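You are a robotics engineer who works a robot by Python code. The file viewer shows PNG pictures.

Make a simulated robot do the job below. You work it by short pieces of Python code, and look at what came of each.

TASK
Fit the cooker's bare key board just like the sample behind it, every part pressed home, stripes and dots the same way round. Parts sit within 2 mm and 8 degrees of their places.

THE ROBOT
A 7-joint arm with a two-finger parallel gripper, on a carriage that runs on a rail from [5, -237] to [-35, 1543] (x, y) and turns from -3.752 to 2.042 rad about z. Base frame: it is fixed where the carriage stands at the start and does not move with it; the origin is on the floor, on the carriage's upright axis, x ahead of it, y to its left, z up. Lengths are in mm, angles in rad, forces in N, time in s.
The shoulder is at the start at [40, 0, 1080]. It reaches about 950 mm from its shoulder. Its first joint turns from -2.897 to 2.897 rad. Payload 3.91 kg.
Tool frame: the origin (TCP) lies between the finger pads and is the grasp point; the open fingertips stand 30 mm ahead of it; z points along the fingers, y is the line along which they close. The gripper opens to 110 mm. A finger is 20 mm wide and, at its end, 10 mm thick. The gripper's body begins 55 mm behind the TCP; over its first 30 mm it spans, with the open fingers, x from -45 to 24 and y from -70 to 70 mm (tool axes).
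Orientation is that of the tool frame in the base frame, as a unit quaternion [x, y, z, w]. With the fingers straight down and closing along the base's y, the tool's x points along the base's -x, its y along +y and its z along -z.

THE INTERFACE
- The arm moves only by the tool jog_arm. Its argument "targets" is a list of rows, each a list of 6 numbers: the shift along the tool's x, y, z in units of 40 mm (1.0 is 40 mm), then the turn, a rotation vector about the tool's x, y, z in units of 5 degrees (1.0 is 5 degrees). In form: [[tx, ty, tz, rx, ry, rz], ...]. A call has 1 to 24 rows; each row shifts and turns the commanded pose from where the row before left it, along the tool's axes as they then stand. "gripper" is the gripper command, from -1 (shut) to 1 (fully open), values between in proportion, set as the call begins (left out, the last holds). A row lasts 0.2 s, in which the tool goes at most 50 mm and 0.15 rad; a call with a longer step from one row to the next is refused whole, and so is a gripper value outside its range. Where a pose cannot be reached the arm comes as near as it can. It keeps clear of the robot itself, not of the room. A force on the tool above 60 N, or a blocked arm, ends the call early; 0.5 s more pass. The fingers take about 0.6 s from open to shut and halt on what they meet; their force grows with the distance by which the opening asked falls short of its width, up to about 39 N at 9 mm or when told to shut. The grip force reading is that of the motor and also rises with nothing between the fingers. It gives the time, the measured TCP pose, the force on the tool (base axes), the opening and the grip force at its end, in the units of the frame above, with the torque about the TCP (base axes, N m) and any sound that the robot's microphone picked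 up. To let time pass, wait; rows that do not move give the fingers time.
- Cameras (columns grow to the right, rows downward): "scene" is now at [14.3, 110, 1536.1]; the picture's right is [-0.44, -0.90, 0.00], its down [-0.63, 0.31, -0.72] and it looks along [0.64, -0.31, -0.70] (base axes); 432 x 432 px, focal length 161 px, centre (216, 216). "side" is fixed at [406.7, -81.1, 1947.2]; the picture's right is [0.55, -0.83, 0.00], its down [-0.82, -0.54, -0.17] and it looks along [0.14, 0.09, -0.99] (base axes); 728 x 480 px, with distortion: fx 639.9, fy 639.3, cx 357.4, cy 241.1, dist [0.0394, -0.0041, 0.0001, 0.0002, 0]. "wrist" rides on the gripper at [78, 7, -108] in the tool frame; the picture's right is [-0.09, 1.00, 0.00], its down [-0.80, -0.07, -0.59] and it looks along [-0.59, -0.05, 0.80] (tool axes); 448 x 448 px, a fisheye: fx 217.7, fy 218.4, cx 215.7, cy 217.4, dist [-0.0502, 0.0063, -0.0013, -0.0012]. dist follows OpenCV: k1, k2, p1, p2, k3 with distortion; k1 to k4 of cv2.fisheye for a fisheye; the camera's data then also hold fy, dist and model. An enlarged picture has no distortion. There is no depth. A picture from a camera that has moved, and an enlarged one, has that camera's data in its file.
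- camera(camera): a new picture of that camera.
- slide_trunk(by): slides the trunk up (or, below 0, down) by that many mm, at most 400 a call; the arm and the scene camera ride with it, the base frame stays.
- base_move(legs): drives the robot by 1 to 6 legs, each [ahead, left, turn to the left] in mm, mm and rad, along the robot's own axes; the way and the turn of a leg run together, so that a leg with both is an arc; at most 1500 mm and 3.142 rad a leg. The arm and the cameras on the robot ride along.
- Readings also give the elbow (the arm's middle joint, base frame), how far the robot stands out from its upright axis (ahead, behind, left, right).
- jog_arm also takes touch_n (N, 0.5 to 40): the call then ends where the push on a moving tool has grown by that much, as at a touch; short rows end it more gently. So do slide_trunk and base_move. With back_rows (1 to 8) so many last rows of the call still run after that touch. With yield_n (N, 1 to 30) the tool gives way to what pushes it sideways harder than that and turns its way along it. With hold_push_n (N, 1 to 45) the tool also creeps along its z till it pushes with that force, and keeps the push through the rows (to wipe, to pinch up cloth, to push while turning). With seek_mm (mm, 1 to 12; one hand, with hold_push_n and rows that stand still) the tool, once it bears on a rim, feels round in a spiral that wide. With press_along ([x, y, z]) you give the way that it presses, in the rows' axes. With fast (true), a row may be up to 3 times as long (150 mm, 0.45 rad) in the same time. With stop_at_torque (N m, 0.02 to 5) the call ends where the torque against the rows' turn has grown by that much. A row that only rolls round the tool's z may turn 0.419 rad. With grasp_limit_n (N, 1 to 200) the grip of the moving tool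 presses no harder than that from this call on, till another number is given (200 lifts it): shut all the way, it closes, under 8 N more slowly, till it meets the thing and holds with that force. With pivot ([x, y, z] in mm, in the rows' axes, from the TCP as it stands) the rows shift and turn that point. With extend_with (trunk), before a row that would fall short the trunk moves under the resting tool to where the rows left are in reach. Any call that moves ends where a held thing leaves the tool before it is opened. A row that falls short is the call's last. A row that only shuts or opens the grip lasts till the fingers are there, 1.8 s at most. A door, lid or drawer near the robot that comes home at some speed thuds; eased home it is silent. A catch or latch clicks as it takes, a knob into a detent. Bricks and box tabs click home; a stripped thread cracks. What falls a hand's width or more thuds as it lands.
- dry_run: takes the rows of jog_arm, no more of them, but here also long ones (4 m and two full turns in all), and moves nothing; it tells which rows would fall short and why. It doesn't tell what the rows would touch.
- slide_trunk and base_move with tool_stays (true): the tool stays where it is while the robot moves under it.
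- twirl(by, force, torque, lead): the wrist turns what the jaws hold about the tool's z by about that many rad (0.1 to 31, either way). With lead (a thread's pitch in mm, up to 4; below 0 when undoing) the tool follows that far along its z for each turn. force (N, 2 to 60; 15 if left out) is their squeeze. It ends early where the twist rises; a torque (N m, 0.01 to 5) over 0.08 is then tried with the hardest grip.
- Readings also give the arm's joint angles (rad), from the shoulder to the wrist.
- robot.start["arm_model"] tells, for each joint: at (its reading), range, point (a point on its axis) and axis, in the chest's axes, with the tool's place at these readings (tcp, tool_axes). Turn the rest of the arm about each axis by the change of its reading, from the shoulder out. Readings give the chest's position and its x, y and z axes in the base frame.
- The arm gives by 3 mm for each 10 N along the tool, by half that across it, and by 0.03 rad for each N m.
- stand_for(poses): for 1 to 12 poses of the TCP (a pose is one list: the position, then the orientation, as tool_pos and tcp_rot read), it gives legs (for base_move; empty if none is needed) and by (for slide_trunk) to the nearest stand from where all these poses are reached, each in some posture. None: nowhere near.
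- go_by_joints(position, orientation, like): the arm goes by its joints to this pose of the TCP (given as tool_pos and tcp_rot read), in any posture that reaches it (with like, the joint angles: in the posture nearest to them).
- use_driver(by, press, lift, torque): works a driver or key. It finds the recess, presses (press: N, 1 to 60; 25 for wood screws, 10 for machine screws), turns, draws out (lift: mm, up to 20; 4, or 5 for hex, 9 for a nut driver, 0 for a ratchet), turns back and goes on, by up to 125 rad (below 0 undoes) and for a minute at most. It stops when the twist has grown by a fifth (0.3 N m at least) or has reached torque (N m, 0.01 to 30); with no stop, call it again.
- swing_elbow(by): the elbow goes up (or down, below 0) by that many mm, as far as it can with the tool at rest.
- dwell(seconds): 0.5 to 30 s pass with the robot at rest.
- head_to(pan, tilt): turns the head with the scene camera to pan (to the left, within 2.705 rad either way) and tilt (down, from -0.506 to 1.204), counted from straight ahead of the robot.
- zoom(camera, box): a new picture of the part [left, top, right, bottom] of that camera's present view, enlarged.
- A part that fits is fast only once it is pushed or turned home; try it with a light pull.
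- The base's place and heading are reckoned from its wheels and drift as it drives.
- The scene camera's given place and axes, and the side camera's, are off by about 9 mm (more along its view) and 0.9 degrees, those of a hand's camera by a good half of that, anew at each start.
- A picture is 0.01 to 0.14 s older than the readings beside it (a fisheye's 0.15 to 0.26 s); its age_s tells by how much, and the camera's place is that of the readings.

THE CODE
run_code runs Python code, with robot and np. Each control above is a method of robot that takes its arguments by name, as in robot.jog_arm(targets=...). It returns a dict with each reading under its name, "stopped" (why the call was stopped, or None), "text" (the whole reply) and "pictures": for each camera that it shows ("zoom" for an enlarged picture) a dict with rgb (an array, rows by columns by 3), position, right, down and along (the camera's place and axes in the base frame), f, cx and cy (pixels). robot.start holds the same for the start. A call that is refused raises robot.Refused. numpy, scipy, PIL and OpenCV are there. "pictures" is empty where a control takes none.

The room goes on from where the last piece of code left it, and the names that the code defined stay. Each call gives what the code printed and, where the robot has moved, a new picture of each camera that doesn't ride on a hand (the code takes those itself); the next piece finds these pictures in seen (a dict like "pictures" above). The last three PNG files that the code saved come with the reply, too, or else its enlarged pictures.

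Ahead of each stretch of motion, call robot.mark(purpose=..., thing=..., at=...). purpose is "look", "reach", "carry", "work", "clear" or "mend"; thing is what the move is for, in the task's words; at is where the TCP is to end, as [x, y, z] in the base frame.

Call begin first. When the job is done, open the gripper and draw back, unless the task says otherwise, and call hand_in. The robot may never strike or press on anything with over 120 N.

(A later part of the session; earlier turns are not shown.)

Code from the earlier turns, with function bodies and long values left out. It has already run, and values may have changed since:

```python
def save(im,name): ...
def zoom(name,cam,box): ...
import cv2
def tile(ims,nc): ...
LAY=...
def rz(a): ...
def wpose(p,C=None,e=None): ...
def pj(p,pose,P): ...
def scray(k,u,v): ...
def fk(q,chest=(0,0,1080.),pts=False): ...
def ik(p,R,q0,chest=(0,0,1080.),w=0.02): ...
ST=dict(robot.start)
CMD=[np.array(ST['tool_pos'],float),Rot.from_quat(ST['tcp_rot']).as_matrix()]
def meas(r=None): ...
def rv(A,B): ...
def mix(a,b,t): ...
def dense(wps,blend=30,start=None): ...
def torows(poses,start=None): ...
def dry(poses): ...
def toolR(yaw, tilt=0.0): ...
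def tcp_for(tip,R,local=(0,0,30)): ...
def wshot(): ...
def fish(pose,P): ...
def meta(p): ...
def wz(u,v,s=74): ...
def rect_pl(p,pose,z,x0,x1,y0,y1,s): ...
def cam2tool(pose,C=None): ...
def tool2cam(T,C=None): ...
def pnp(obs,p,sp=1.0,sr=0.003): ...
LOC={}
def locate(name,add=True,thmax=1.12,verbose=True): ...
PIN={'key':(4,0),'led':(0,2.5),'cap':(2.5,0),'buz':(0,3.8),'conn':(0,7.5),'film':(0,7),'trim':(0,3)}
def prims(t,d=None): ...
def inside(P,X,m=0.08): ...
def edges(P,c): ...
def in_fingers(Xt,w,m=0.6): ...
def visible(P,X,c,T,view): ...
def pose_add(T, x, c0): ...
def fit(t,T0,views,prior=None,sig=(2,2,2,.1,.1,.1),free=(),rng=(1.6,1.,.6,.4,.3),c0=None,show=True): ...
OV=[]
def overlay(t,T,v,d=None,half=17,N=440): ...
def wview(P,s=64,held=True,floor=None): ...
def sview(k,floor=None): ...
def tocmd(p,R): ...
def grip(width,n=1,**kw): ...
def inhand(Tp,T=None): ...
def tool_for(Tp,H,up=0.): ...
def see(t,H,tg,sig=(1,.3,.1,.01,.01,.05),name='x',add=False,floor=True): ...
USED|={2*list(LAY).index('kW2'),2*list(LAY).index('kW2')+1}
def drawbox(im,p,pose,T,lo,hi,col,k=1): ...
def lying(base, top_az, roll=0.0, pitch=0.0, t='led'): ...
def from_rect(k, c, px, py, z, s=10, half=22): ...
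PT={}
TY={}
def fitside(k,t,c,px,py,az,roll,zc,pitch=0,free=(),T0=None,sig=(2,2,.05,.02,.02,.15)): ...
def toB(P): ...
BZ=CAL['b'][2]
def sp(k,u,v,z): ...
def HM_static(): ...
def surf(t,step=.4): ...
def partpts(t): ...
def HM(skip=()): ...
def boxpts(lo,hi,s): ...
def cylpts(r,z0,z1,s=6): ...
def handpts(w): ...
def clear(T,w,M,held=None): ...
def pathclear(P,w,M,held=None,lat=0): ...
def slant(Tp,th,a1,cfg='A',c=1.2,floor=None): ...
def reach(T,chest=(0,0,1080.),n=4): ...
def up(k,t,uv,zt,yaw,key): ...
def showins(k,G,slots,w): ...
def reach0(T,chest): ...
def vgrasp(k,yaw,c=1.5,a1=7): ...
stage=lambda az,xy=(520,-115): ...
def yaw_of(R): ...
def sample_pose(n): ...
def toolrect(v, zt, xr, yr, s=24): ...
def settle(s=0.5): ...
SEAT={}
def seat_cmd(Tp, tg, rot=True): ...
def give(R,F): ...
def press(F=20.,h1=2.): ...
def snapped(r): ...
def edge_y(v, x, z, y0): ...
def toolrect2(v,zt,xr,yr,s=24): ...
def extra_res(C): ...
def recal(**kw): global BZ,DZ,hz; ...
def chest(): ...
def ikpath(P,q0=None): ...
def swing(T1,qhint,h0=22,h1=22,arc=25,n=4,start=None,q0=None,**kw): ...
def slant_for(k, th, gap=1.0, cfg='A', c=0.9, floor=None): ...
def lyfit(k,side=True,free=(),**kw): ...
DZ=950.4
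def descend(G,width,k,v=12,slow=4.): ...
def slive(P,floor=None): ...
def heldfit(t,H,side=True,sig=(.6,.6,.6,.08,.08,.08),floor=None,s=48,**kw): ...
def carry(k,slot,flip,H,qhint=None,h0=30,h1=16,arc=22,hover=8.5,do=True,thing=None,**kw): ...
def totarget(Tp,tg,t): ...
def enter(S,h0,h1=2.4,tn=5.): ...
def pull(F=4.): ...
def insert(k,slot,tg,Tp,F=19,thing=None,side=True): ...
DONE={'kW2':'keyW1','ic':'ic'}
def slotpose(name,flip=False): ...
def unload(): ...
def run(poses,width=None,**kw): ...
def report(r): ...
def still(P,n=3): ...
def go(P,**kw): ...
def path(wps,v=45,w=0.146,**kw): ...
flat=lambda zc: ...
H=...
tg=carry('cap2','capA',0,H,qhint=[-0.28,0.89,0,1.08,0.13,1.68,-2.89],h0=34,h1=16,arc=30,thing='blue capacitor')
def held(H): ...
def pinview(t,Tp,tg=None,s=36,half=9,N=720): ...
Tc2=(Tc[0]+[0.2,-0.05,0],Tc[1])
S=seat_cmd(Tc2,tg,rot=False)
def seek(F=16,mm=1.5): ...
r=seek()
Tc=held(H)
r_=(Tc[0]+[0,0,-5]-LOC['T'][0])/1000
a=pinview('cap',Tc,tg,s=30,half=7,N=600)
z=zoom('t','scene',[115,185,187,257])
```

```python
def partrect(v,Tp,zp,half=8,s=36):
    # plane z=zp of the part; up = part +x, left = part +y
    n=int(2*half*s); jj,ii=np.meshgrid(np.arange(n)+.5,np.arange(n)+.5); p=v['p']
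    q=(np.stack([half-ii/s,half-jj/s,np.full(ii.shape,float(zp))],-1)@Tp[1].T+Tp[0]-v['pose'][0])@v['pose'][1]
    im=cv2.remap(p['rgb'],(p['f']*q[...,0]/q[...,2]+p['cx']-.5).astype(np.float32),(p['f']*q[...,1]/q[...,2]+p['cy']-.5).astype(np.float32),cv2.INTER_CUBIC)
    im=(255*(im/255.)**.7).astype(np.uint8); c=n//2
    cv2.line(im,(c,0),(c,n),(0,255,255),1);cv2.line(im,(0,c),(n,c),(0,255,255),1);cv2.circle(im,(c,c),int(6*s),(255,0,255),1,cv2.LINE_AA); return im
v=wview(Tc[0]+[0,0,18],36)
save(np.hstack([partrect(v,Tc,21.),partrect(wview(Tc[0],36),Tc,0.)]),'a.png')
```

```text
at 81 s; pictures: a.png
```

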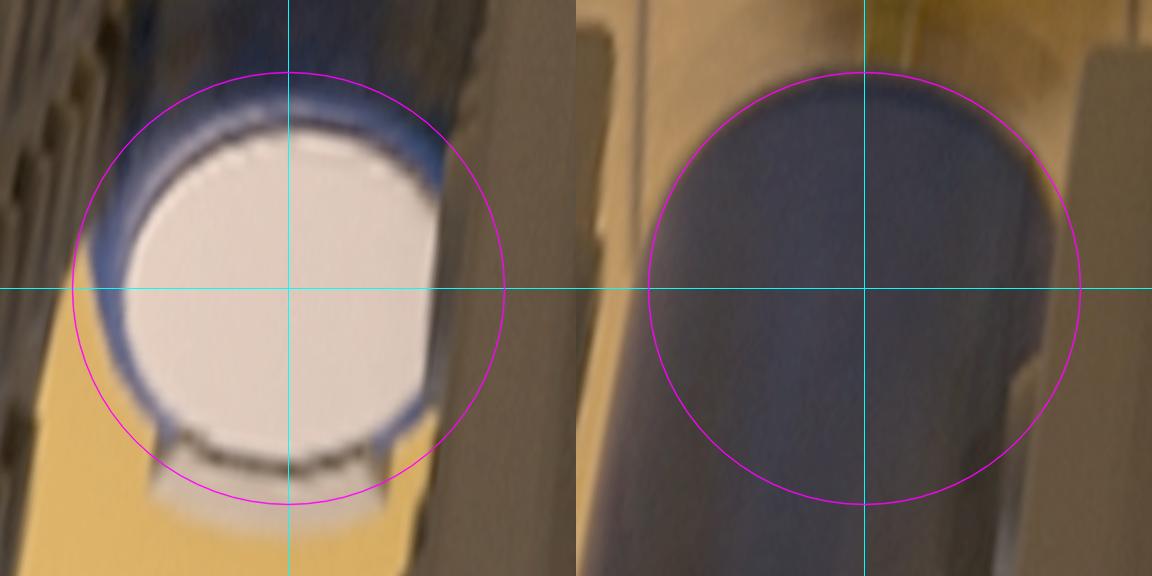

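```python
def resync():
    F=np.array(ST['mean force'] if 'mean force' in ST else ST['ft_force'],float); T=LOC['T']
    CMD[:]=[T[0]-give(T[1],F),T[1]]; LOC['cmd']=T
resync()
H=(H[0],H[1]@rz(np.radians(-4.5))); Tc=held(H); Tc=(Tc[0]+[0.15,0,0],Tc[1])
S=seat_cmd(Tc,tg); SEAT['S']=S
a=(S[0]+[0,0,4.6]+give(S[1],[0,0,-5]),S[1]); print('step',a[0]-CMD[0],np.degrees(rv(CMD[1],a[1])))
b=(S[0]+[0,0,3.0]+give(S[1],[0,0,-7]),S[1])
r=run([mix(tuple(CMD),a,.5),a,mix(a,b,.5),b,b,b]); print(r['torque'])
locate('x',add=False); Tc=held(H); totarget(Tc,tg,'cap'); save(pinview('cap',Tc,tg,s=30,half=7,N=400),'a.png')
```

```text
step [-0.81  1.49  0.85] [-1.35  0.34 -2.08]
t 82.2 d_cmd [ 1.  -1.2  1.5] F [-1.5, -0.4, 8.2] w 10.6 q [-0.05  0.94  0.47  1.07 -0.16  1.69 -2.7 ]  mean force: [-1.36, 0.26, 9.12]
[0.03, 0.17, 0.08]
x holes 21 rms 0.08 e [ 2.   -1.68 -0.94] [ 0.12 -0.07  0.03] sd [0.06 0.07 0.08] | true-cmd [ 1.05 -0.52  1.92] [-0.29 -0.09 -1.26]
tips to target [[-0.45, 0.25, -2.88], [-0.45, 0.36, -2.89]] turn [0.29 0.09 1.26]
at 82 s; pictures: scene, side, a.png
```

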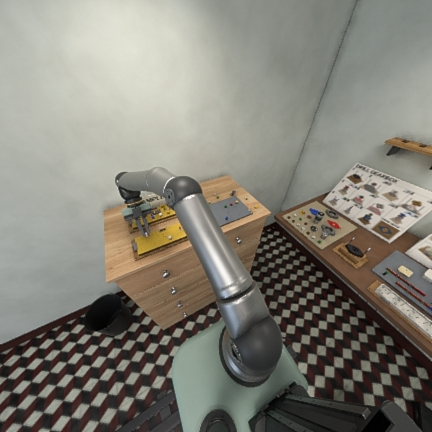

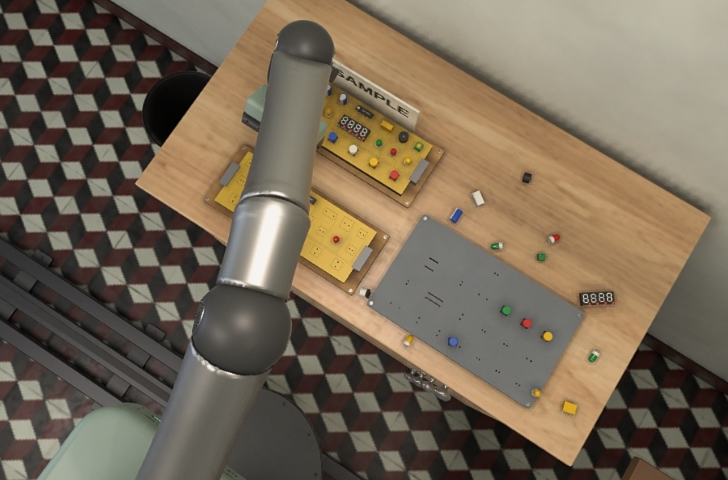

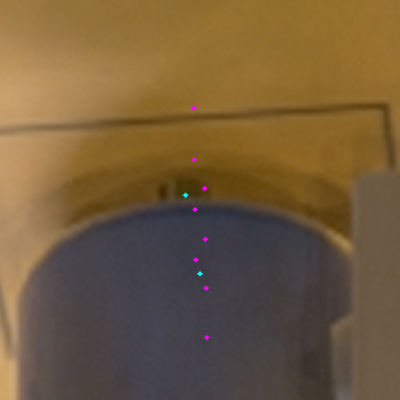

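```python
r=press(20); ok=snapped(r); print(r['torque'])
if ok: r=pull(); print(r['torque'])
locate('x',add=False); Tc=held(H); totarget(Tc,tg,'cap')
def done(k,slot,tg):
    PT[k]=tg; DONE[slot]=k
    if slot in LAY: USED.update({2*list(LAY).index(slot),2*list(LAY).index(slot)+1})
if ok: done('cap2','capA',tg)
save(pinview('cap',Tc,tg,s=30,half=9,N=300),'a.png')
```

```text
t 83.3 d_cmd [ 2.9 -0.3  5.4] F [2.4, 1.2, 15.1] w 10.6 q [-0.05  0.94  0.47  1.08 -0.16  1.68 -2.7 ]  heard: snap
[-0.01, 0.19, 0.08]
t 84.2 d_cmd [ 1.2 -0.2 -2. ] F [-2.5, 0.6, -1.0] w 10.6 q [-0.05  0.94  0.47  1.08 -0.17  1.68 -2.7 ]  mean force: [-2.41, 0.03, -0.92]
[-0.04, 0.07, 0.04]
x holes 21 rms 0.20 e [ 0.27 -1.07 -0.27] [0.18 0.07 0.09] sd [0.06 0.05 0.09] | true-cmd [-0.08 -0.5  -1.22] [-0.35 -0.22 -1.25]
tips to target [[-0.21, 0.27, -0.05], [-0.21, 0.38, -0.07]] turn [0.35 0.22 1.25]
at 84 s; pictures: scene, side, a.png
```

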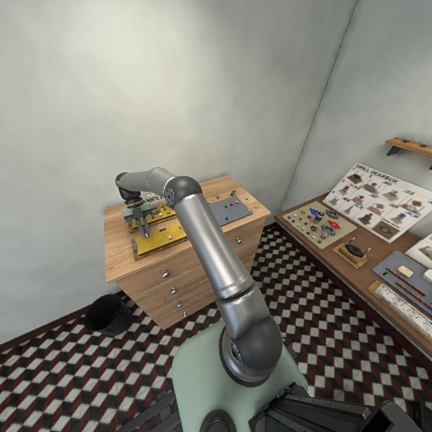

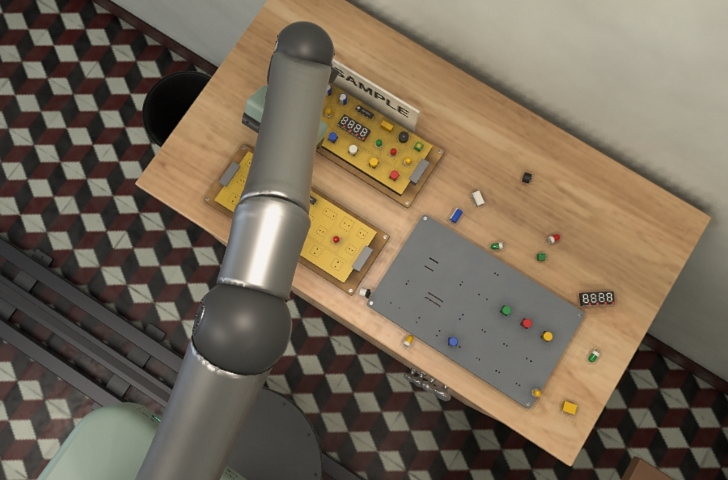

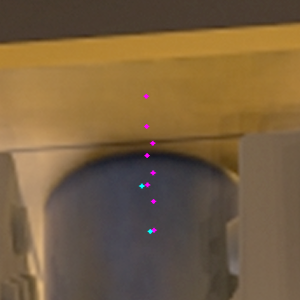

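```python
unload()
P=[tuple(CMD)]+path([(CMD[0]+[0,0,48],CMD[1])],v0=6)
Pb=[(P[-1][0]+[4.5*t,-200*t,0],CMD[1]) for t in np.linspace(0,1,12)]
print(pathclear(P+Pb,18,HM(['cap2']))); print({k:min(clear(T,18,HM())[k] for T in Pb) for k in('fing','cam','wrist','body')})
G=slant_for('ledG2',60); print(reach0(G,np.array([4.5,-200,1080.])))
robot.mark(purpose='clear',thing='blue capacitor',at=list(map(float,P[-1][0])))
run(P,width=18)
b_before=np.array(ST['robot x, y, heading']); m0=meas()
robot.mark(purpose='reach',thing='green LED at the right end',at=list(map(float,G[0])))
r=robot.base_move(legs=[[4.5,-200,0]]); ST.clear(); ST.update(r); print(r['text'])
```

```text
{'fing': (4.5, 0.0), 'body': (93.9, 0.0), 'motor': (105.6, 0.0), 'cam': (25.5, 0.0), 'wrist': (78.7, 0.0)}
{'fing': 37.4, 'cam': 73.5, 'wrist': 126.7, 'body': 131.9}
a1 11.7
(array([0.45, 0.51, 0.  , 2.22, 2.59, 0.68, 0.24]), np.float64(3.276621319118118e-13))
t 86.0 d_cmd [ 0.7  0.1 -2.3] F [-0.5, -0.5, -0.2] w 17.9 q [-0.05  0.9   0.48  1.01 -0.16  1.78 -2.69]  
clock: 87.8
tool_pos: [582.8, -14.8, 1055.8]
tcp_rot: [0.966, 0.01, -0.257, -0.002]
ft_force: [0.3, 0.5, -0.1]
torque: [0.02, 0.02, -0.02]
gripper_width: 17.9
finger_force: 0.1
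joint angles: [-0.052, 0.899, 0.485, 1.011, -0.154, 1.78, -2.693]
elbow: [363.7, -165.1, 1290.7]
trunk travel left (down, up): [-526.0, 64.0]
robot x, y, heading: [5.7, -201.6, -0.002]
stands out: [745.0, 209.0, 1955.0, 250.0]
chest position: [5.5, -199.1, 1081.2]
chest axes: [[1.0, 0.0, 0.0001], [0.0, 1.0, 0.0001], [-0.0001, -0.0001, 1.0]]
head pan, tilt: [-0.456, 0.773]
at 88 s; pictures: scene, side
```

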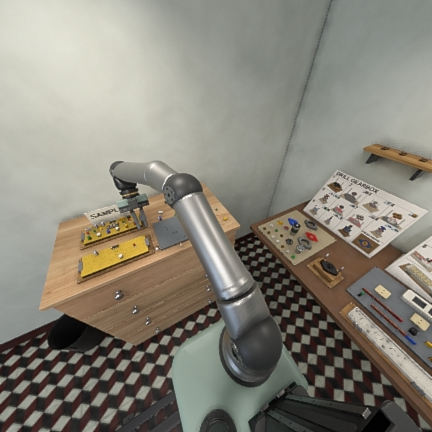

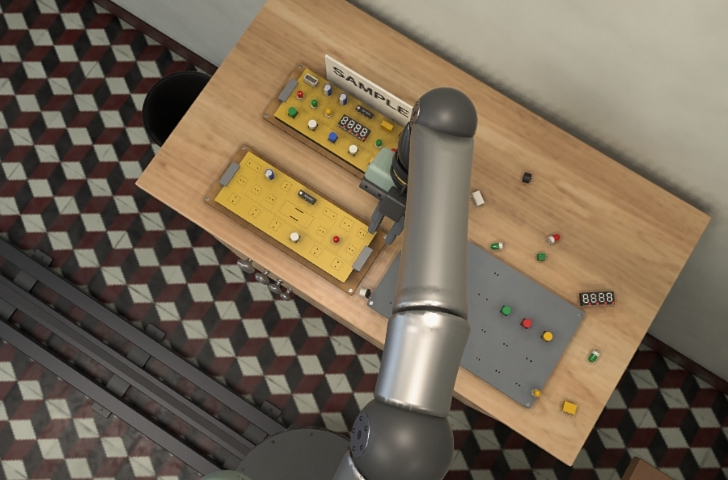

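```python
WOFF=np.zeros(3); _wpose=wpose
def wpose(p,C=None,e=None):
    o,R=_wpose(p,C,e); return o+WOFF,R
settle(); CMD[0]=CMD[0]+[6.8,-200.6,0]
T=locate('x',add=False); WOFF+=LOC['e'][:3]; T=locate('x',add=False)
CMD[:]=[T[0].copy(),T[1].copy()]; LOC['cmd']=T
def unload(): LOC['cmd']=LOC['T']
def direct(T1,h0=22,h1=14,arc=25,start=None,q0=None,n=3,**kw):
    s=start or tuple(CMD); A=(s[0]+[0,0,h0],s[1]); B=(T1[0]+[0,0,h1],T1[1]); ta=A[0]+A[1]@[0,0,30]; tb=B[0]+B[1]@[0,0,30]
    W=[A] if h0>0 else []
    for t in np.linspace(0,1,n+2)[1:-1]:
        R=mix(A,B,t)[1]; W.append((tcp_for(ta+(tb-ta)*t+[0,0,arc*np.sin(np.pi*t)**.6],R),R))
    W+=[B,T1] if h1>0 else [T1]
    P=path(W,blend=40,start=s,**{**dict(v0=6),**kw}); Q,e=ikpath(P,q0)
    print('direct',len(P),'err %.1f'%e,'max step',abs(np.diff(Q,axis=0)).max(0),'end',Q[-1]); return P
pre=(G[0]+[0,0,22],G[1])
P=direct(pre,h0=0,h1=20,arc=20); print(pathclear(P,18,HM())); print(ikpath(P)[0][::2])
```

```text
x holes 48 rms 0.12 e [ 0.87 -0.75  0.07] [ 0.13 -0.03  0.08] sd [0.06 0.04 0.07] | true-cmd [-1.22  0.86 -2.11] [-0.34 -0.28 -1.26]
x holes 48 rms 0.14 e [-0.02  0.06  0.03] [ 0.12 -0.05  0.08] sd [0.06 0.04 0.06] | true-cmd [-1.22  0.91 -2.11] [-0.35 -0.29 -1.26]
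direct 14 err 0.0 max step [0.14 0.11 0.09 0.15 0.07 0.24 0.06] end [ 0.66  0.47  0.25  2.23 -0.51 -0.59 -3.  ]
{'fing': (22.9, 13.7), 'body': (32.3, 13.7), 'motor': (29.6, 12.0), 'cam': (118.2, 0.0), 'wrist': (59.4, 13.7)}
[[-0.03  0.86  0.48  1.07 -0.16  1.72 -2.7 ]
 [ 0.07  0.7   0.48  1.3  -0.2   1.48 -2.75]
 [ 0.22  0.49  0.46  1.59 -0.24  1.11 -2.83]
 [ 0.36  0.35  0.43  1.85 -0.26  0.7  -2.92]
 [ 0.58  0.29  0.48  2.05 -0.29  0.26 -3.  ]
 [ 0.74  0.35  0.47  2.19 -0.44 -0.21 -3.  ]
 [ 0.71  0.45  0.3   2.22 -0.52 -0.55 -3.  ]]
at 88 s; pictures: scene, side, 516_zoom.png, 517_zoom.png, 518_zoom.png
```

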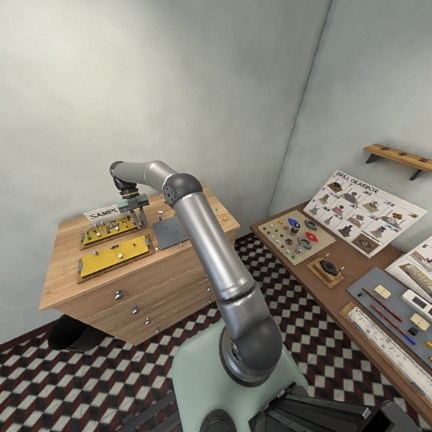

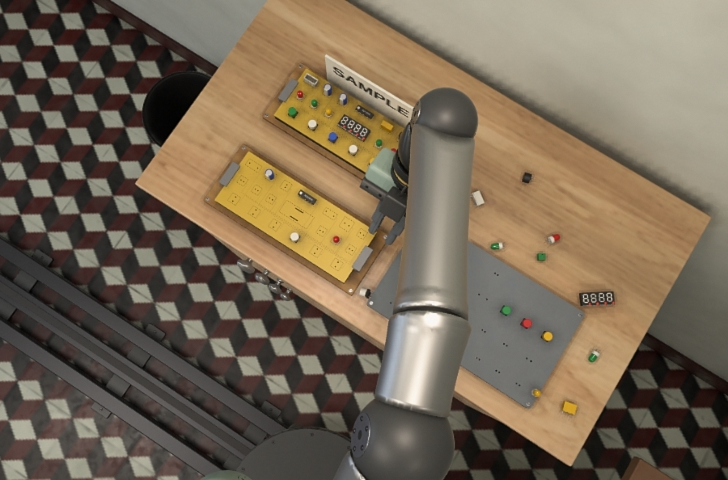

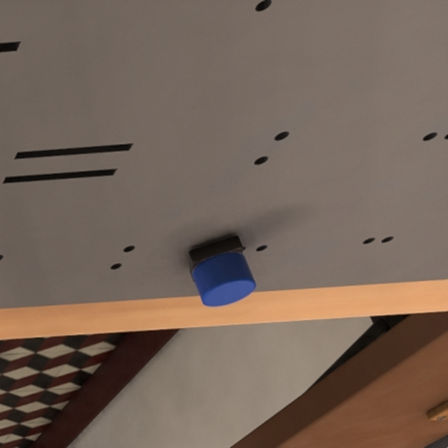

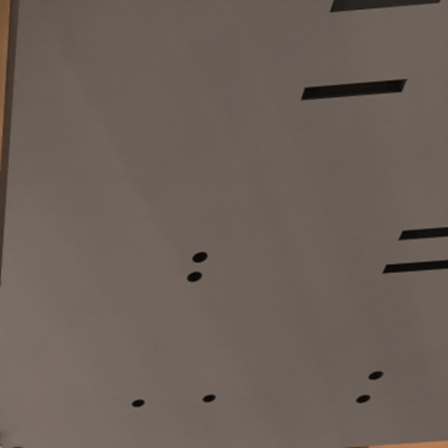

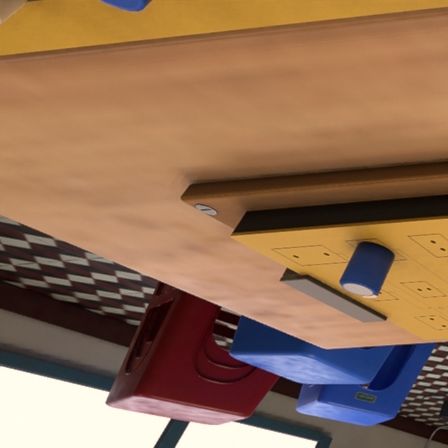

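```python
r=robot.dry_run(targets=torows(P)); print(r['text'])
if 'every row is in reach' in r['text']:
    go(P,width=18)
    T=locate('x',add=False); Tl=lyfit('ledG2')
```

```text
every row is in reach
rows 14 clear {'fing': (22.9, 13.7), 'body': (32.3, 13.7), 'motor': (29.6, 12.0), 'cam': (118.2, 0.0), 'wrist': (59.4, 13.7)}
t 91.4 d_cmd [ 1.  -0.1  1.8] F [0.0, -0.1, -0.7] w 17.9 q [ 0.49  0.46  0.06  2.22 -0.57 -0.62 -2.88]  
x holes 6 rms 0.04 e [-0.08 -1.09  0.49] [-0.04  0.01  0.07] sd [0.5  0.29 0.49] | true-cmd [0.64 0.11 2.75] [ 0.11  0.01 -0.07]
fit led pos [ 611.59 -381.73  955.82] axis [-0.99  0.04 -0.1 ] x [ 0.11  0.36 -0.93] moved [ 0.24 -0.04 -0.05] [-0.07 -2.93  1.06] sd [0.09 0.04 0.16] [1.87 0.95 0.35] {}
at 92 s; pictures: scene, side, fit.png
```

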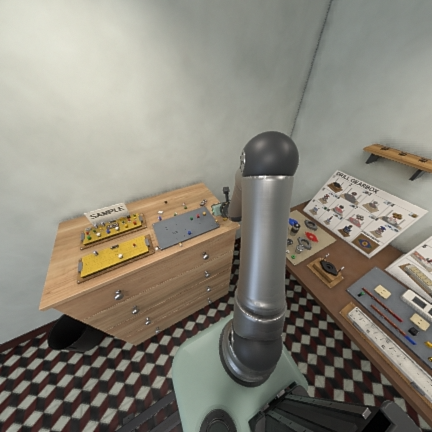

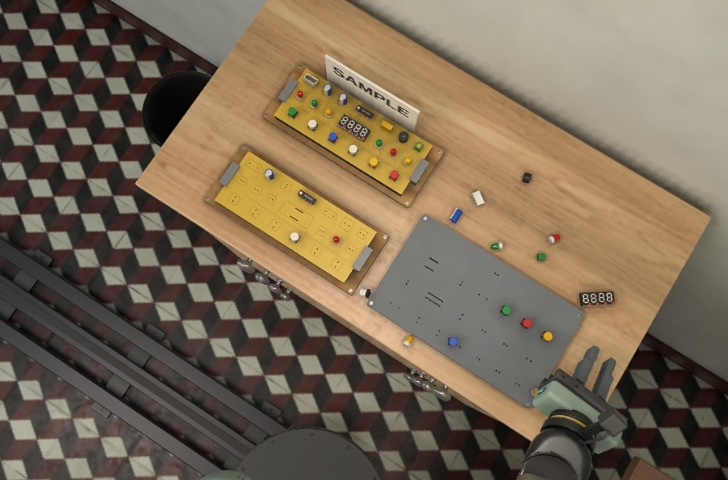

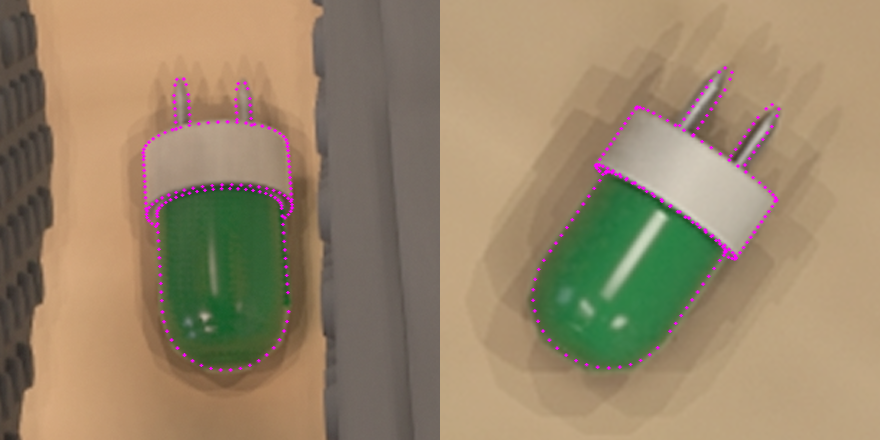

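```python
PT['ledG2']=Tl; G=slant_for('ledG2',60,gap=1.0,c=0.9,floor=DZ-0.4)
r=descend(G,18,'ledG2')
if not r['stopped']:
    grip(0); T=locate('x',add=False); H=inhand(PT['ledG2']); H=(H[0]*[1,0,1],H[1])
    Tl,H=heldfit('led',H)
    for s,fl in(('lG2',0),('lG2',1),('lG1',0)):
        I=tool_for(slotpose(s,fl),H); print(s,fl,clear(I,16,HM(['ledG2'])),reach0(I,chest()))
```

```text
a1 12.3
clear at grasp {'fing': 0.5, 'body': 9.1, 'motor': 11.6, 'cam': 119.6, 'wrist': 37.0}
t 94.0 d_cmd [1.7 0.9 1.8] F [0.8, 0.1, 0.2] w 17.9 q [ 0.37  0.52 -0.1   2.22 -0.62 -0.72 -2.83] STOP stopped in row 6: the force on the tool changed by as much as was asked; the commanded pose now lies on the row's line, as far along as the tool got stopped in row 6: the force on the tool changed by as much as was asked; the commanded pose now lies on the row's line, as far along as the tool got
at 94 s; pictures: scene, side
```

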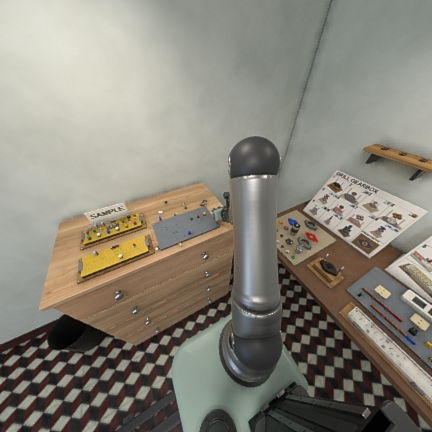

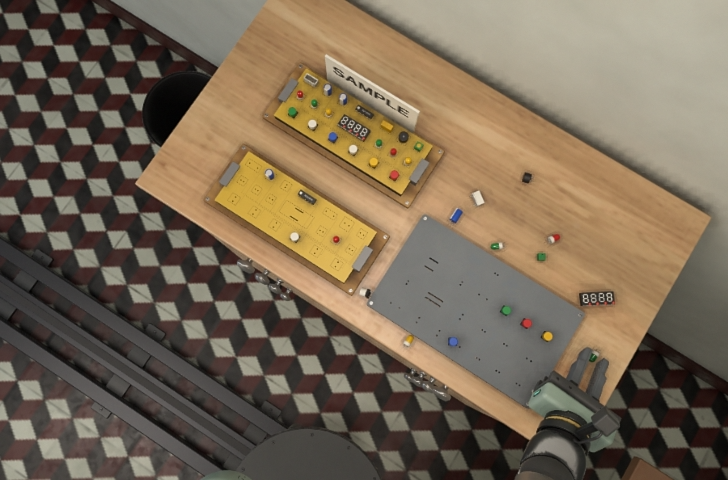

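```python
g=tocmd(*G); CMD[:]=[np.array([g[0][0],g[0][1],CMD[0][2]]),g[1]]; settle()
T=locate('x',add=False); print('corner over desk',(T[0]+T[1]@[-10,0,30])[2]-DZ,'vs plan',T[0]-G[0],clear(T,18,HM(['ledG2'])))
Tl2=lyfit('ledG2',show=False)
w=LOC['w']; z=zoom('t','side',[500,330,640,440])
save(tile([cv2.resize(w['rgb'],(600,600),interpolation=cv2.INTER_CUBIC),z['rgb'],OV[0]],3),'a.png')
```

```text
x holes 6 rms 0.03 e [-0.84 -0.27  0.09] [-0.06 -0.04  0.16] sd [0.49 0.27 0.45] | true-cmd [0.52 0.09 0.01] [0.23 0.02 0.26]
corner over desk -0.45871414949886 vs plan [-0.12 -0.02 -0.95] {'fing': -0.5, 'body': 7.8, 'motor': 10.6, 'cam': 118.6, 'wrist': 36.0}
fit led pos [ 611.41 -381.6   956.24] axis [-1.    0.04 -0.08] x [ 0.09  0.37 -0.93] moved [-0.19  0.16  0.59] [ 0.29  1.12 -0.14] sd [0.09 0.05 0.15] [1.88 0.93 0.38] {}
at 94 s; pictures: scene, side
```

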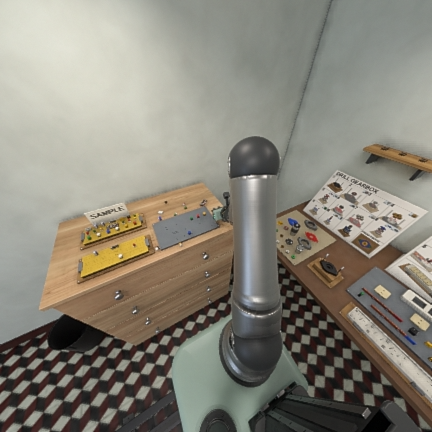

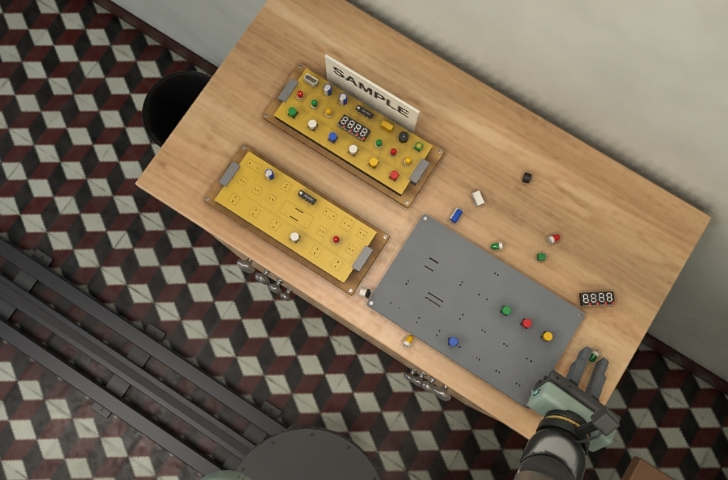

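```python
PT['ledG2']=Tl2
run([(CMD[0]+[0,0,.6],CMD[1])]); grip(0); T=locate('x',add=False); H=inhand(PT['ledG2']); H=(H[0]*[1,0,1],H[1])
Tl,H=heldfit('led',H)
for s,fl in(('lG2',0),('lG2',1),('lG1',0)):
    I=tool_for(slotpose(s,fl),H); print(s,fl,clear(I,16,HM(['ledG2'])),reach0(I,chest()))
```

```text
t 94.7 d_cmd [ 1.5  2.1 -0.7] F [0.5, 0.1, -0.5] w 17.9 q [ 0.37  0.52 -0.1   2.22 -0.61 -0.72 -2.83]  
t 95.3 d_cmd [ 1.5  2.1 -0.7] F [0.3, -0.3, 0.1] w 8.1 q [ 0.37  0.52 -0.1   2.22 -0.61 -0.72 -2.83]  mean force: [-0.16, -0.14, 0.32]
x holes 6 rms 0.04 e [-0.66  0.04  0.18] [-0.07 -0.03  0.17] sd [0.49 0.27 0.46] | true-cmd [ 0.67  0.5  -0.51] [0.23 0.03 0.29]
fit led pos [ 611.57 -380.84  957.48] axis [-1.    0.03 -0.08] x [ 0.08  0.32 -0.94] moved [0.13 0.16 1.31] [-2.83  0.57  0.37] sd [0.12 0.09 0.2 ] [1.79 1.21 0.47] {}
in hand [ 2.58 -0.25 36.86] change [ 1.14 -0.25 -0.5 ] [-1.11 -0.48 -2.65] corners along the part [1.48, 12.77]
lG2 0 {'fing': 1.0, 'body': 65.0, 'motor': 90.3, 'cam': 137.9, 'wrist': 117.5} (array([-0.55,  0.34, -0.  ,  2.11, -0.83,  0.15,  1.  ]), np.float64(2.3181174379968914e-13))
lG2 1 {'fing': 1.0, 'body': 65.0, 'motor': 92.5, 'cam': 29.3, 'wrist': 97.7} (array([-0.45,  0.98,  0.04,  0.95,  0.04,  1.81, -3.  ]), np.float64(0.04287160203589135))
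lG1 0 {'fing': 1.0, 'body': 62.6, 'motor': 92.8, 'cam': 137.9, 'wrist': 117.5} (array([-0.77,  0.48, -0.  ,  1.86, -0.79,  0.33,  1.11]), np.float64(2.5600130875517835e-12))
at 95 s; pictures: scene, side, fit.png
```

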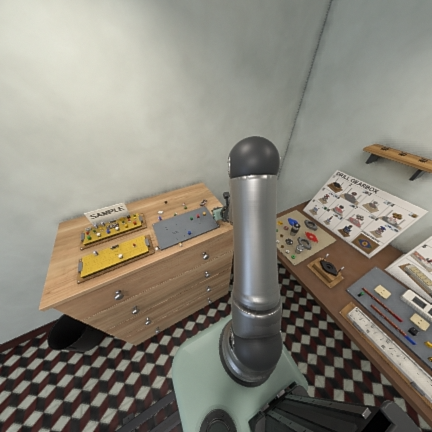

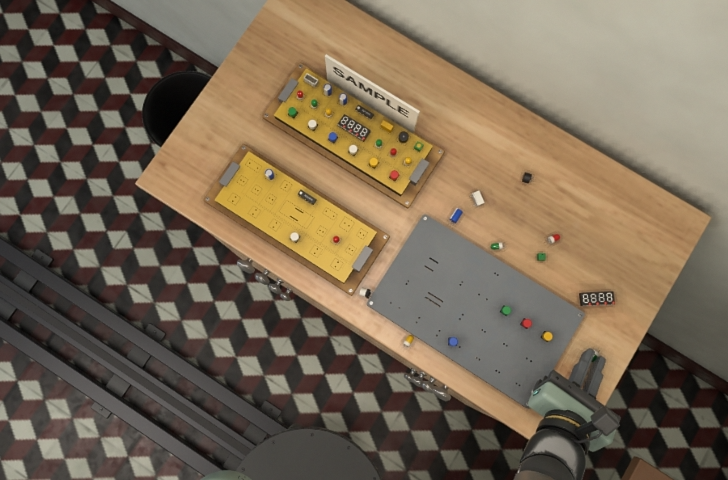

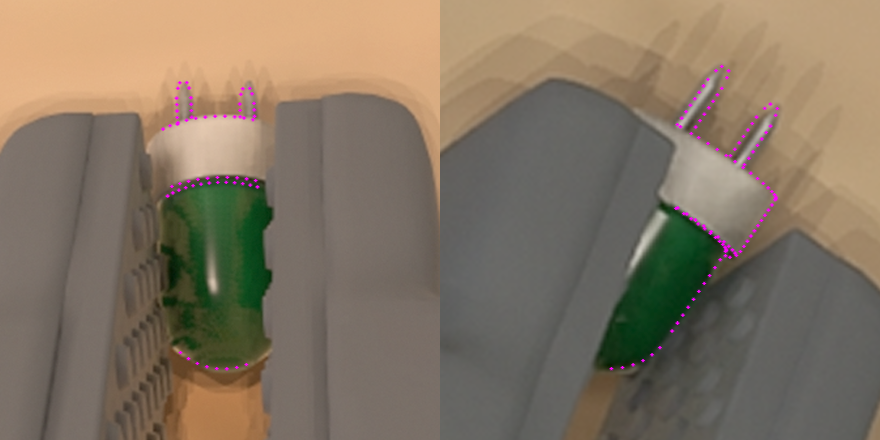

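```python
cz=(T[0]+T[1]@[-10,0,30])[2]
Tl,H=heldfit('led',H,side=False,prior=lambda T:[(T[0][2]-cz-5.9)/0.1,(T[1][2,2]+0.085)/0.015],sig=(2,2,2,.08,.08,.08),show=False)
def swing(T1,qhint,h0=22,h1=22,arc=25,n=4,start=None,q0=None,via=None,**kw):
    s=start or tuple(CMD); q0=np.array(ST['joint angles'] if q0 is None else q0,float)
    A=(s[0]+[0,0,h0],s[1]); B=(T1[0]+[0,0,h1],T1[1])
    qa=ik(*A,q0,chest())[0]; qb,ep,er=ik(*B,np.array(qhint,float),chest())
    W=[A] if h0>0 else []; ta=A[0]+A[1]@[0,0,30]; tb=B[0]+B[1]@[0,0,30]
    for t in np.linspace(0,1,n+2)[1:-1]:
        q=qa+(qb-qa)*t
        if via is not None: q=q+np.array(via)*np.sin(np.pi*t)
        R=fk(q,chest())[1]; u,_,vt=np.linalg.svd(R); R=u@vt
        W.append((tcp_for(ta+(tb-ta)*t+[0,0,arc*np.sin(np.pi*t)**.6],R),R))
    W+=[B,T1] if h1>0 else [T1]
    P=path(W,blend=40,start=s,**{**dict(v0=6),**kw}); Q,e=ikpath(P,q0)
    print('swing',len(P),'err %.1f'%e,'max step',abs(np.diff(Q,axis=0)).max(0),'end',Q[-1]); return P
tg=slotpose('lG1',0); hov=tocmd(*tool_for(tg,H,8.5))
P=swing(hov,[-0.77,0.48,0,1.86,-0.79,0.33,1.11],h0=34,h1=22,arc=30,via=[0,0,0,0,0,.7,0],n=6); print(ikpath(P)[0][::4]); print(pathclear(P,9,HM(['ledG2']),('led',H)))
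P2=direct(hov,h0=34,h1=22,arc=30); print(ikpath(P2)[0][::4])
```

```text
fit led pos [ 612.7  -380.81  955.93] axis [-1.    0.01 -0.08] x [ 0.08  0.33 -0.94] moved [ 1.13 -0.1  -1.61] [ 0.63 -0.38  0.93] sd [0.14 0.2  0.16] [3.88 0.8  1.02] {}
in hand [ 1.8  -0.31 38.62] change [-0.78 -0.06  1.75] [1.12 0.36 0.09] corners along the part [2.41, 13.81]
swing 26 err 0.0 max step [0.14 0.06 0.08 0.05 0.07 0.18 0.19] end [-1.03  0.48 -0.33  1.87 -0.29  0.26  0.69]
[[ 0.37  0.49 -0.1   2.22 -0.63 -0.69 -2.81]
 [ 0.33  0.29  0.1   2.18 -0.53 -0.1  -2.44]
 [-0.11  0.27 -0.06  2.01 -0.46  0.47 -1.8 ]
 [-0.44  0.36 -0.12  1.83 -0.46  0.83 -1.03]
 [-0.71  0.41 -0.19  1.77 -0.45  0.86 -0.29]
 [-0.9   0.41 -0.25  1.8  -0.4   0.62  0.31]
 [-1.02  0.46 -0.32  1.86 -0.29  0.28  0.68]]
{'fing': (4.1, 0.0), 'body': (12.6, 0.0), 'motor': (15.2, 0.0), 'cam': (123.2, 0.0), 'wrist': (40.5, 0.0), 'part': (3.9, 25.7)}
direct 24 err 0.0 max step [0.5  0.2  0.47 0.04 0.36 0.24 0.35] end [-1.67  1.01 -1.38  1.87  1.44  0.73 -0.63]
[[ 0.37  0.49 -0.1   2.22 -0.63 -0.69 -2.81]
 [ 0.15  0.29 -0.05  2.31 -0.16 -0.43 -2.66]
 [-0.4   0.21 -0.29  2.28  0.97 -0.23 -2.96]
 [-1.5   0.68 -1.42  2.15  1.15  0.4  -2.17]
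 [-1.61  0.87 -1.49  2.01  1.19  0.69 -1.41]
 [-1.67  0.97 -1.45  1.89  1.33  0.77 -0.78]]
at 95 s; pictures: 543_zoom.png
```

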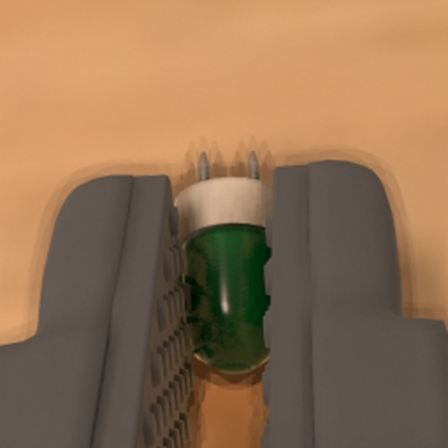

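```python
def fingerov(v,T,w,c,half=16,N=640):
    p=v['p']; cc=pj(p,v['pose'],c)[0]; k=N/(2*half*p['f']/np.linalg.norm(c-v['pose'][0]))
    A=np.array([[k,0,N/2-k*(cc[0]-.5)-.5],[0,k,N/2-k*(cc[1]-.5)-.5]]); im=cv2.warpAffine(p['rgb'],A,(N,N),flags=cv2.INTER_CUBIC); im=(255*(im/255.)**.7).astype(np.uint8)
    X=[]
    for s in(-1,1):
        y=s*(w/2+.77); X+=[[9.77,y+s*t,30] for t in np.arange(0,5,.7)]+[[9.77,y,30-t] for t in np.arange(0,16,.7)]+[[9.77-t,y,30] for t in np.arange(0,19.6,.7)]
    for a in (pj(p,v['pose'],np.array(X)@T[1].T+T[0])-cc)*k+N/2-.5: cv2.circle(im,(int(a[0]*16),int(a[1]*16)),18,(255,0,255),-1,cv2.LINE_AA,4)
    return im
c=Tl[0]+Tl[1]@[0,0,4]; vsd=slive(c)
save(np.hstack([fingerov(vsd,T,8.1,c),fingerov(wview(c,48),T,8.1,c)]),'a.png')
```

```text
at 95 s; pictures: a.png
```

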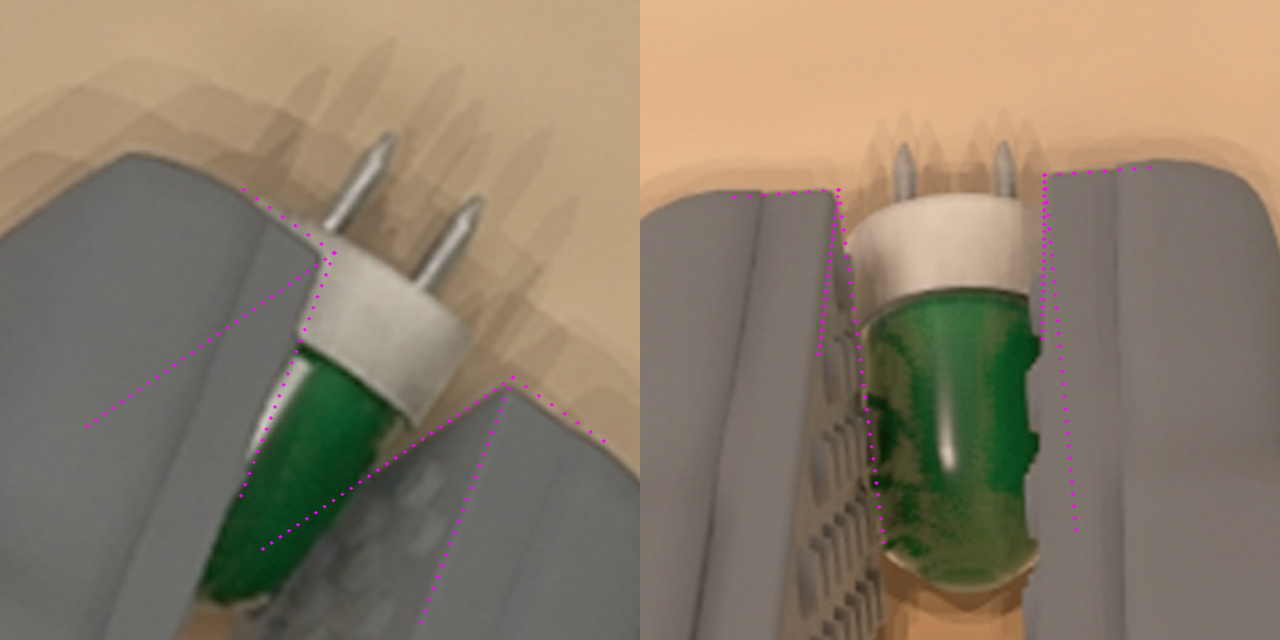

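```python
H=(np.array([2.25,-0.28,37.6]),H[1])
tg=carry('ledG2','lG1',0,H,qhint=[-0.77,0.48,0,1.86,-0.79,0.33,1.11],h0=34,h1=22,arc=30,via=[0,0,0,0,0,.7,0],n=6,thing='green LED')
T=locate('x',add=False); Tl,H2=heldfit('led',H,sig=(.3,.3,.3,.03,.03,.03),show=False); totarget(Tl,tg,'led')
z=zoom('t','scene',[70,225,142,297]); save(tile(OV+[z['rgb']],3),'a.png')
```

```text
swing 26 err 0.0 max step [0.14 0.06 0.08 0.05 0.07 0.18 0.19] end [-1.03  0.48 -0.33  1.87 -0.29  0.26  0.68]
rows 26 clear {'fing': (4.1, 0.0), 'body': (12.6, 0.0), 'motor': (15.2, 0.0), 'cam': (123.2, 0.0), 'wrist': (40.5, 0.0), 'part': (3.9, 25.7)}
t 96.2 d_cmd [ 1.7  1.  -1.1] F [0.7, -0.4, -0.5] w 8.1 q [ 0.36  0.43 -0.08  2.22 -0.65 -0.6  -2.74]  
t 101.4 d_cmd [ 0.4 -0.2 -2.9] F [0.6, 0.0, -0.2] w 8.3 q [-1.07  0.49 -0.38  1.87 -0.19  0.25  0.59]  
x holes 25 rms 0.16 e [-1.34 -0.28 -0.72] [-0.07  0.02  0.01] sd [0.03 0.05 0.06] | true-cmd [-1.39  0.38 -2.03] [-0.37  0.02  0.22]
fit led pos [525.13 188.86 980.89] axis [-0.02 -0.01  1.  ] x [1.   0.02 0.02] moved [-0.11  0.05  0.06] [ 1.03 -0.93  0.18] sd [0.1  0.14 0.1 ] [0.68 1.07 1.67] {}
in hand [ 2.13 -0.1  37.61] change [-0.12  0.18  0.01] [-0.63 -1.23  0.21] corners along the part [2.0, 13.04]
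tips to target [[1.91, 0.22, -6.96], [1.92, 0.23, -7.0]] turn [-0.44  0.94 -0.11]
at 102 s; pictures: scene, side, a.png
```

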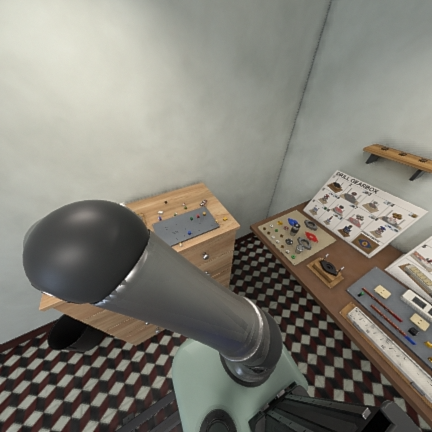

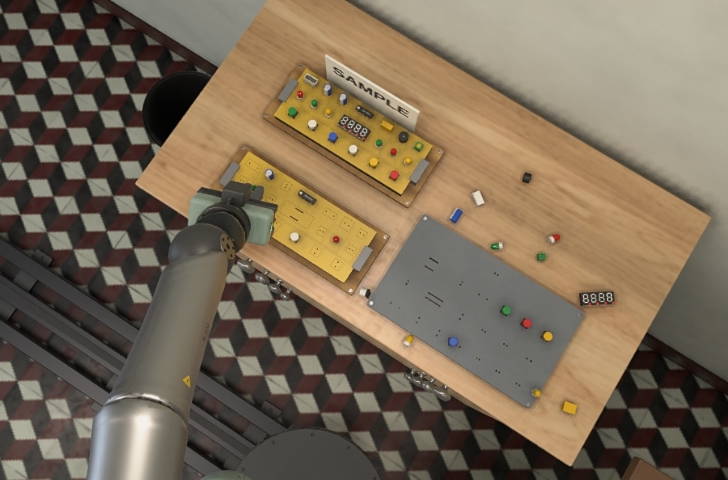

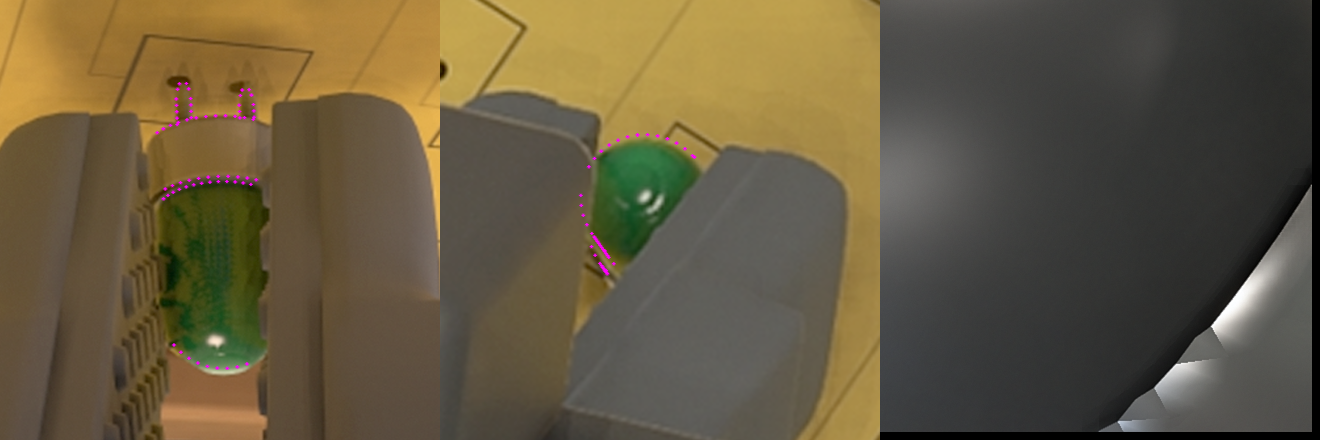

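```python
def enter(S,h0,h1=2.8):
    SEAT['S']=S; big=np.linalg.norm((S[0]-CMD[0])[:2])>.8
    zs=np.r_[[max(h0,7.4)] if big else [],7.1,6.2,5.2,4.0,h1,h1,h1]
    return run([(S[0]+[0,0,z],S[1]) for z in zs])
def fz(r): return r.get('mean force',r['ft_force'])[2]
def insert(k,slot,tg,Tp,F=20,thing=None,side=False,lim=4.5,show=True):
    t=TY[k]; H=inhand(Tp); S=seat_cmd(Tp,tg)
    robot.mark(purpose='work',thing='press the %s home'%(thing or k),at=list(map(float,S[0])))
    r=enter(S,Tp[0][2]-tg[0][2]); ok=False
    if fz(r)<lim:
        r=press(F); ok=snapped(r)
        if ok: pull(); done(k,slot,tg)
    locate('x',add=False); Tq=held(H); totarget(Tq,tg,t)
    save(pinview(t,Tq,tg,s=40,half=12,N=300 if ok else 640) if t in PIN else wview(Tq[0],80)['p']['rgb'],'a.png')
    return ok
ok=insert('ledG2','lG1',tg,Tl,thing='green LED')
```

```text
t 103.5 d_cmd [-0.3  0.2  1.7] F [0.2, 0.4, 5.9] w 8.4 q [-1.04  0.5  -0.36  1.85 -0.18  0.27  0.58]  mean force: [-0.01, 0.27, 6.16]
x holes 26 rms 0.18 e [-0.68  0.01 -0.11] [-0.06 -0.09 -0.07] sd [0.04 0.05 0.06] | true-cmd [-1.09  0.25  2.22] [ 0.24 -0.29 -0.1 ]
tips to target [[-0.54, -0.19, -7.19], [-0.57, -0.19, -7.24]] turn [-0.61  0.32  0.32]
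at 104 s; pictures: scene, side, a.png
```

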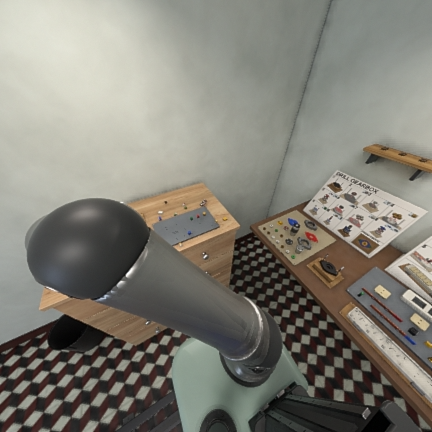

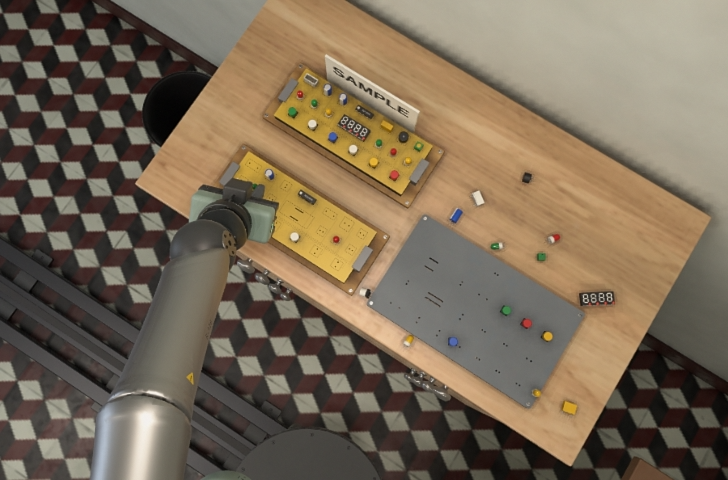

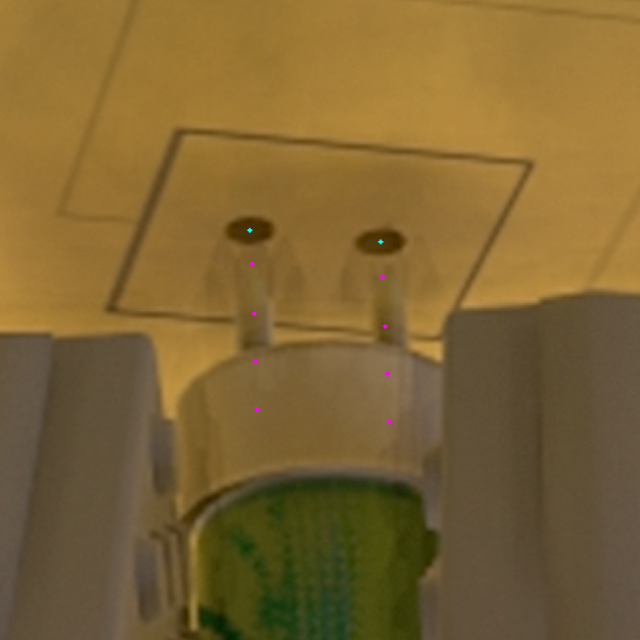

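```python
settle(); print(ST['mean force'],ST['torque'],ST['chest position'],ST['trunk travel left (down, up)'])
T=locate('x',add=False); F=np.array(ST['mean force']); tq=np.array(ST['torque'])
print('contact offset from TCP',np.cross(F,tq)/F.dot(F)*1000,'pins',held(inhand(Tl))[0]-T[0])
Tq,Hn=heldfit('led',H,sig=(1,1,1,.05,.05,.05),show=False); totarget(Tq,tg,'led')
print(clear(T,9,HM(['ledG2'])))
save(tile(OV+[cv2.resize(LOC['w']['rgb'],(660,660),interpolation=cv2.INTER_CUBIC)],3)[:,:1800],'a.png')
```

```text
[-0.25, -0.05, 6.01] [0.04, -0.09, -0.02] [3.4, -199.6, 1081.8] [-526.0, 64.0]
x holes 26 rms 0.18 e [-0.68  0.01 -0.12] [-0.05 -0.09 -0.07] sd [0.04 0.05 0.06] | true-cmd [-1.08  0.25  2.21] [ 0.24 -0.3  -0.1 ]
contact offset from TCP [14.98  6.51  0.68] pins [ 15.44   6.58 -32.6 ]
fit led pos [527.33 189.12 981.29] axis [ 0.01 -0.03  1.  ] x [ 1.    0.02 -0.01] moved [-0.27 -0.22  0.22] [1.96 0.22 0.52] sd [0.13 0.15 0.13] [0.71 1.33 2.72] {}
in hand [ 2.34 -0.1  37.27] change [ 0.09  0.18 -0.33] [-1.89 -0.46  0.64] corners along the part [1.69, 12.96]
tips to target [[-0.1, -0.16, -7.31], [-0.09, -0.16, -7.45]] turn [-1.54 -0.85 -0.05]
{'fing': 8.5, 'body': 69.9, 'motor': 100.2, 'cam': 146.2, 'wrist': 125.5}
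at 104 s; pictures: scene, side, a.png
```

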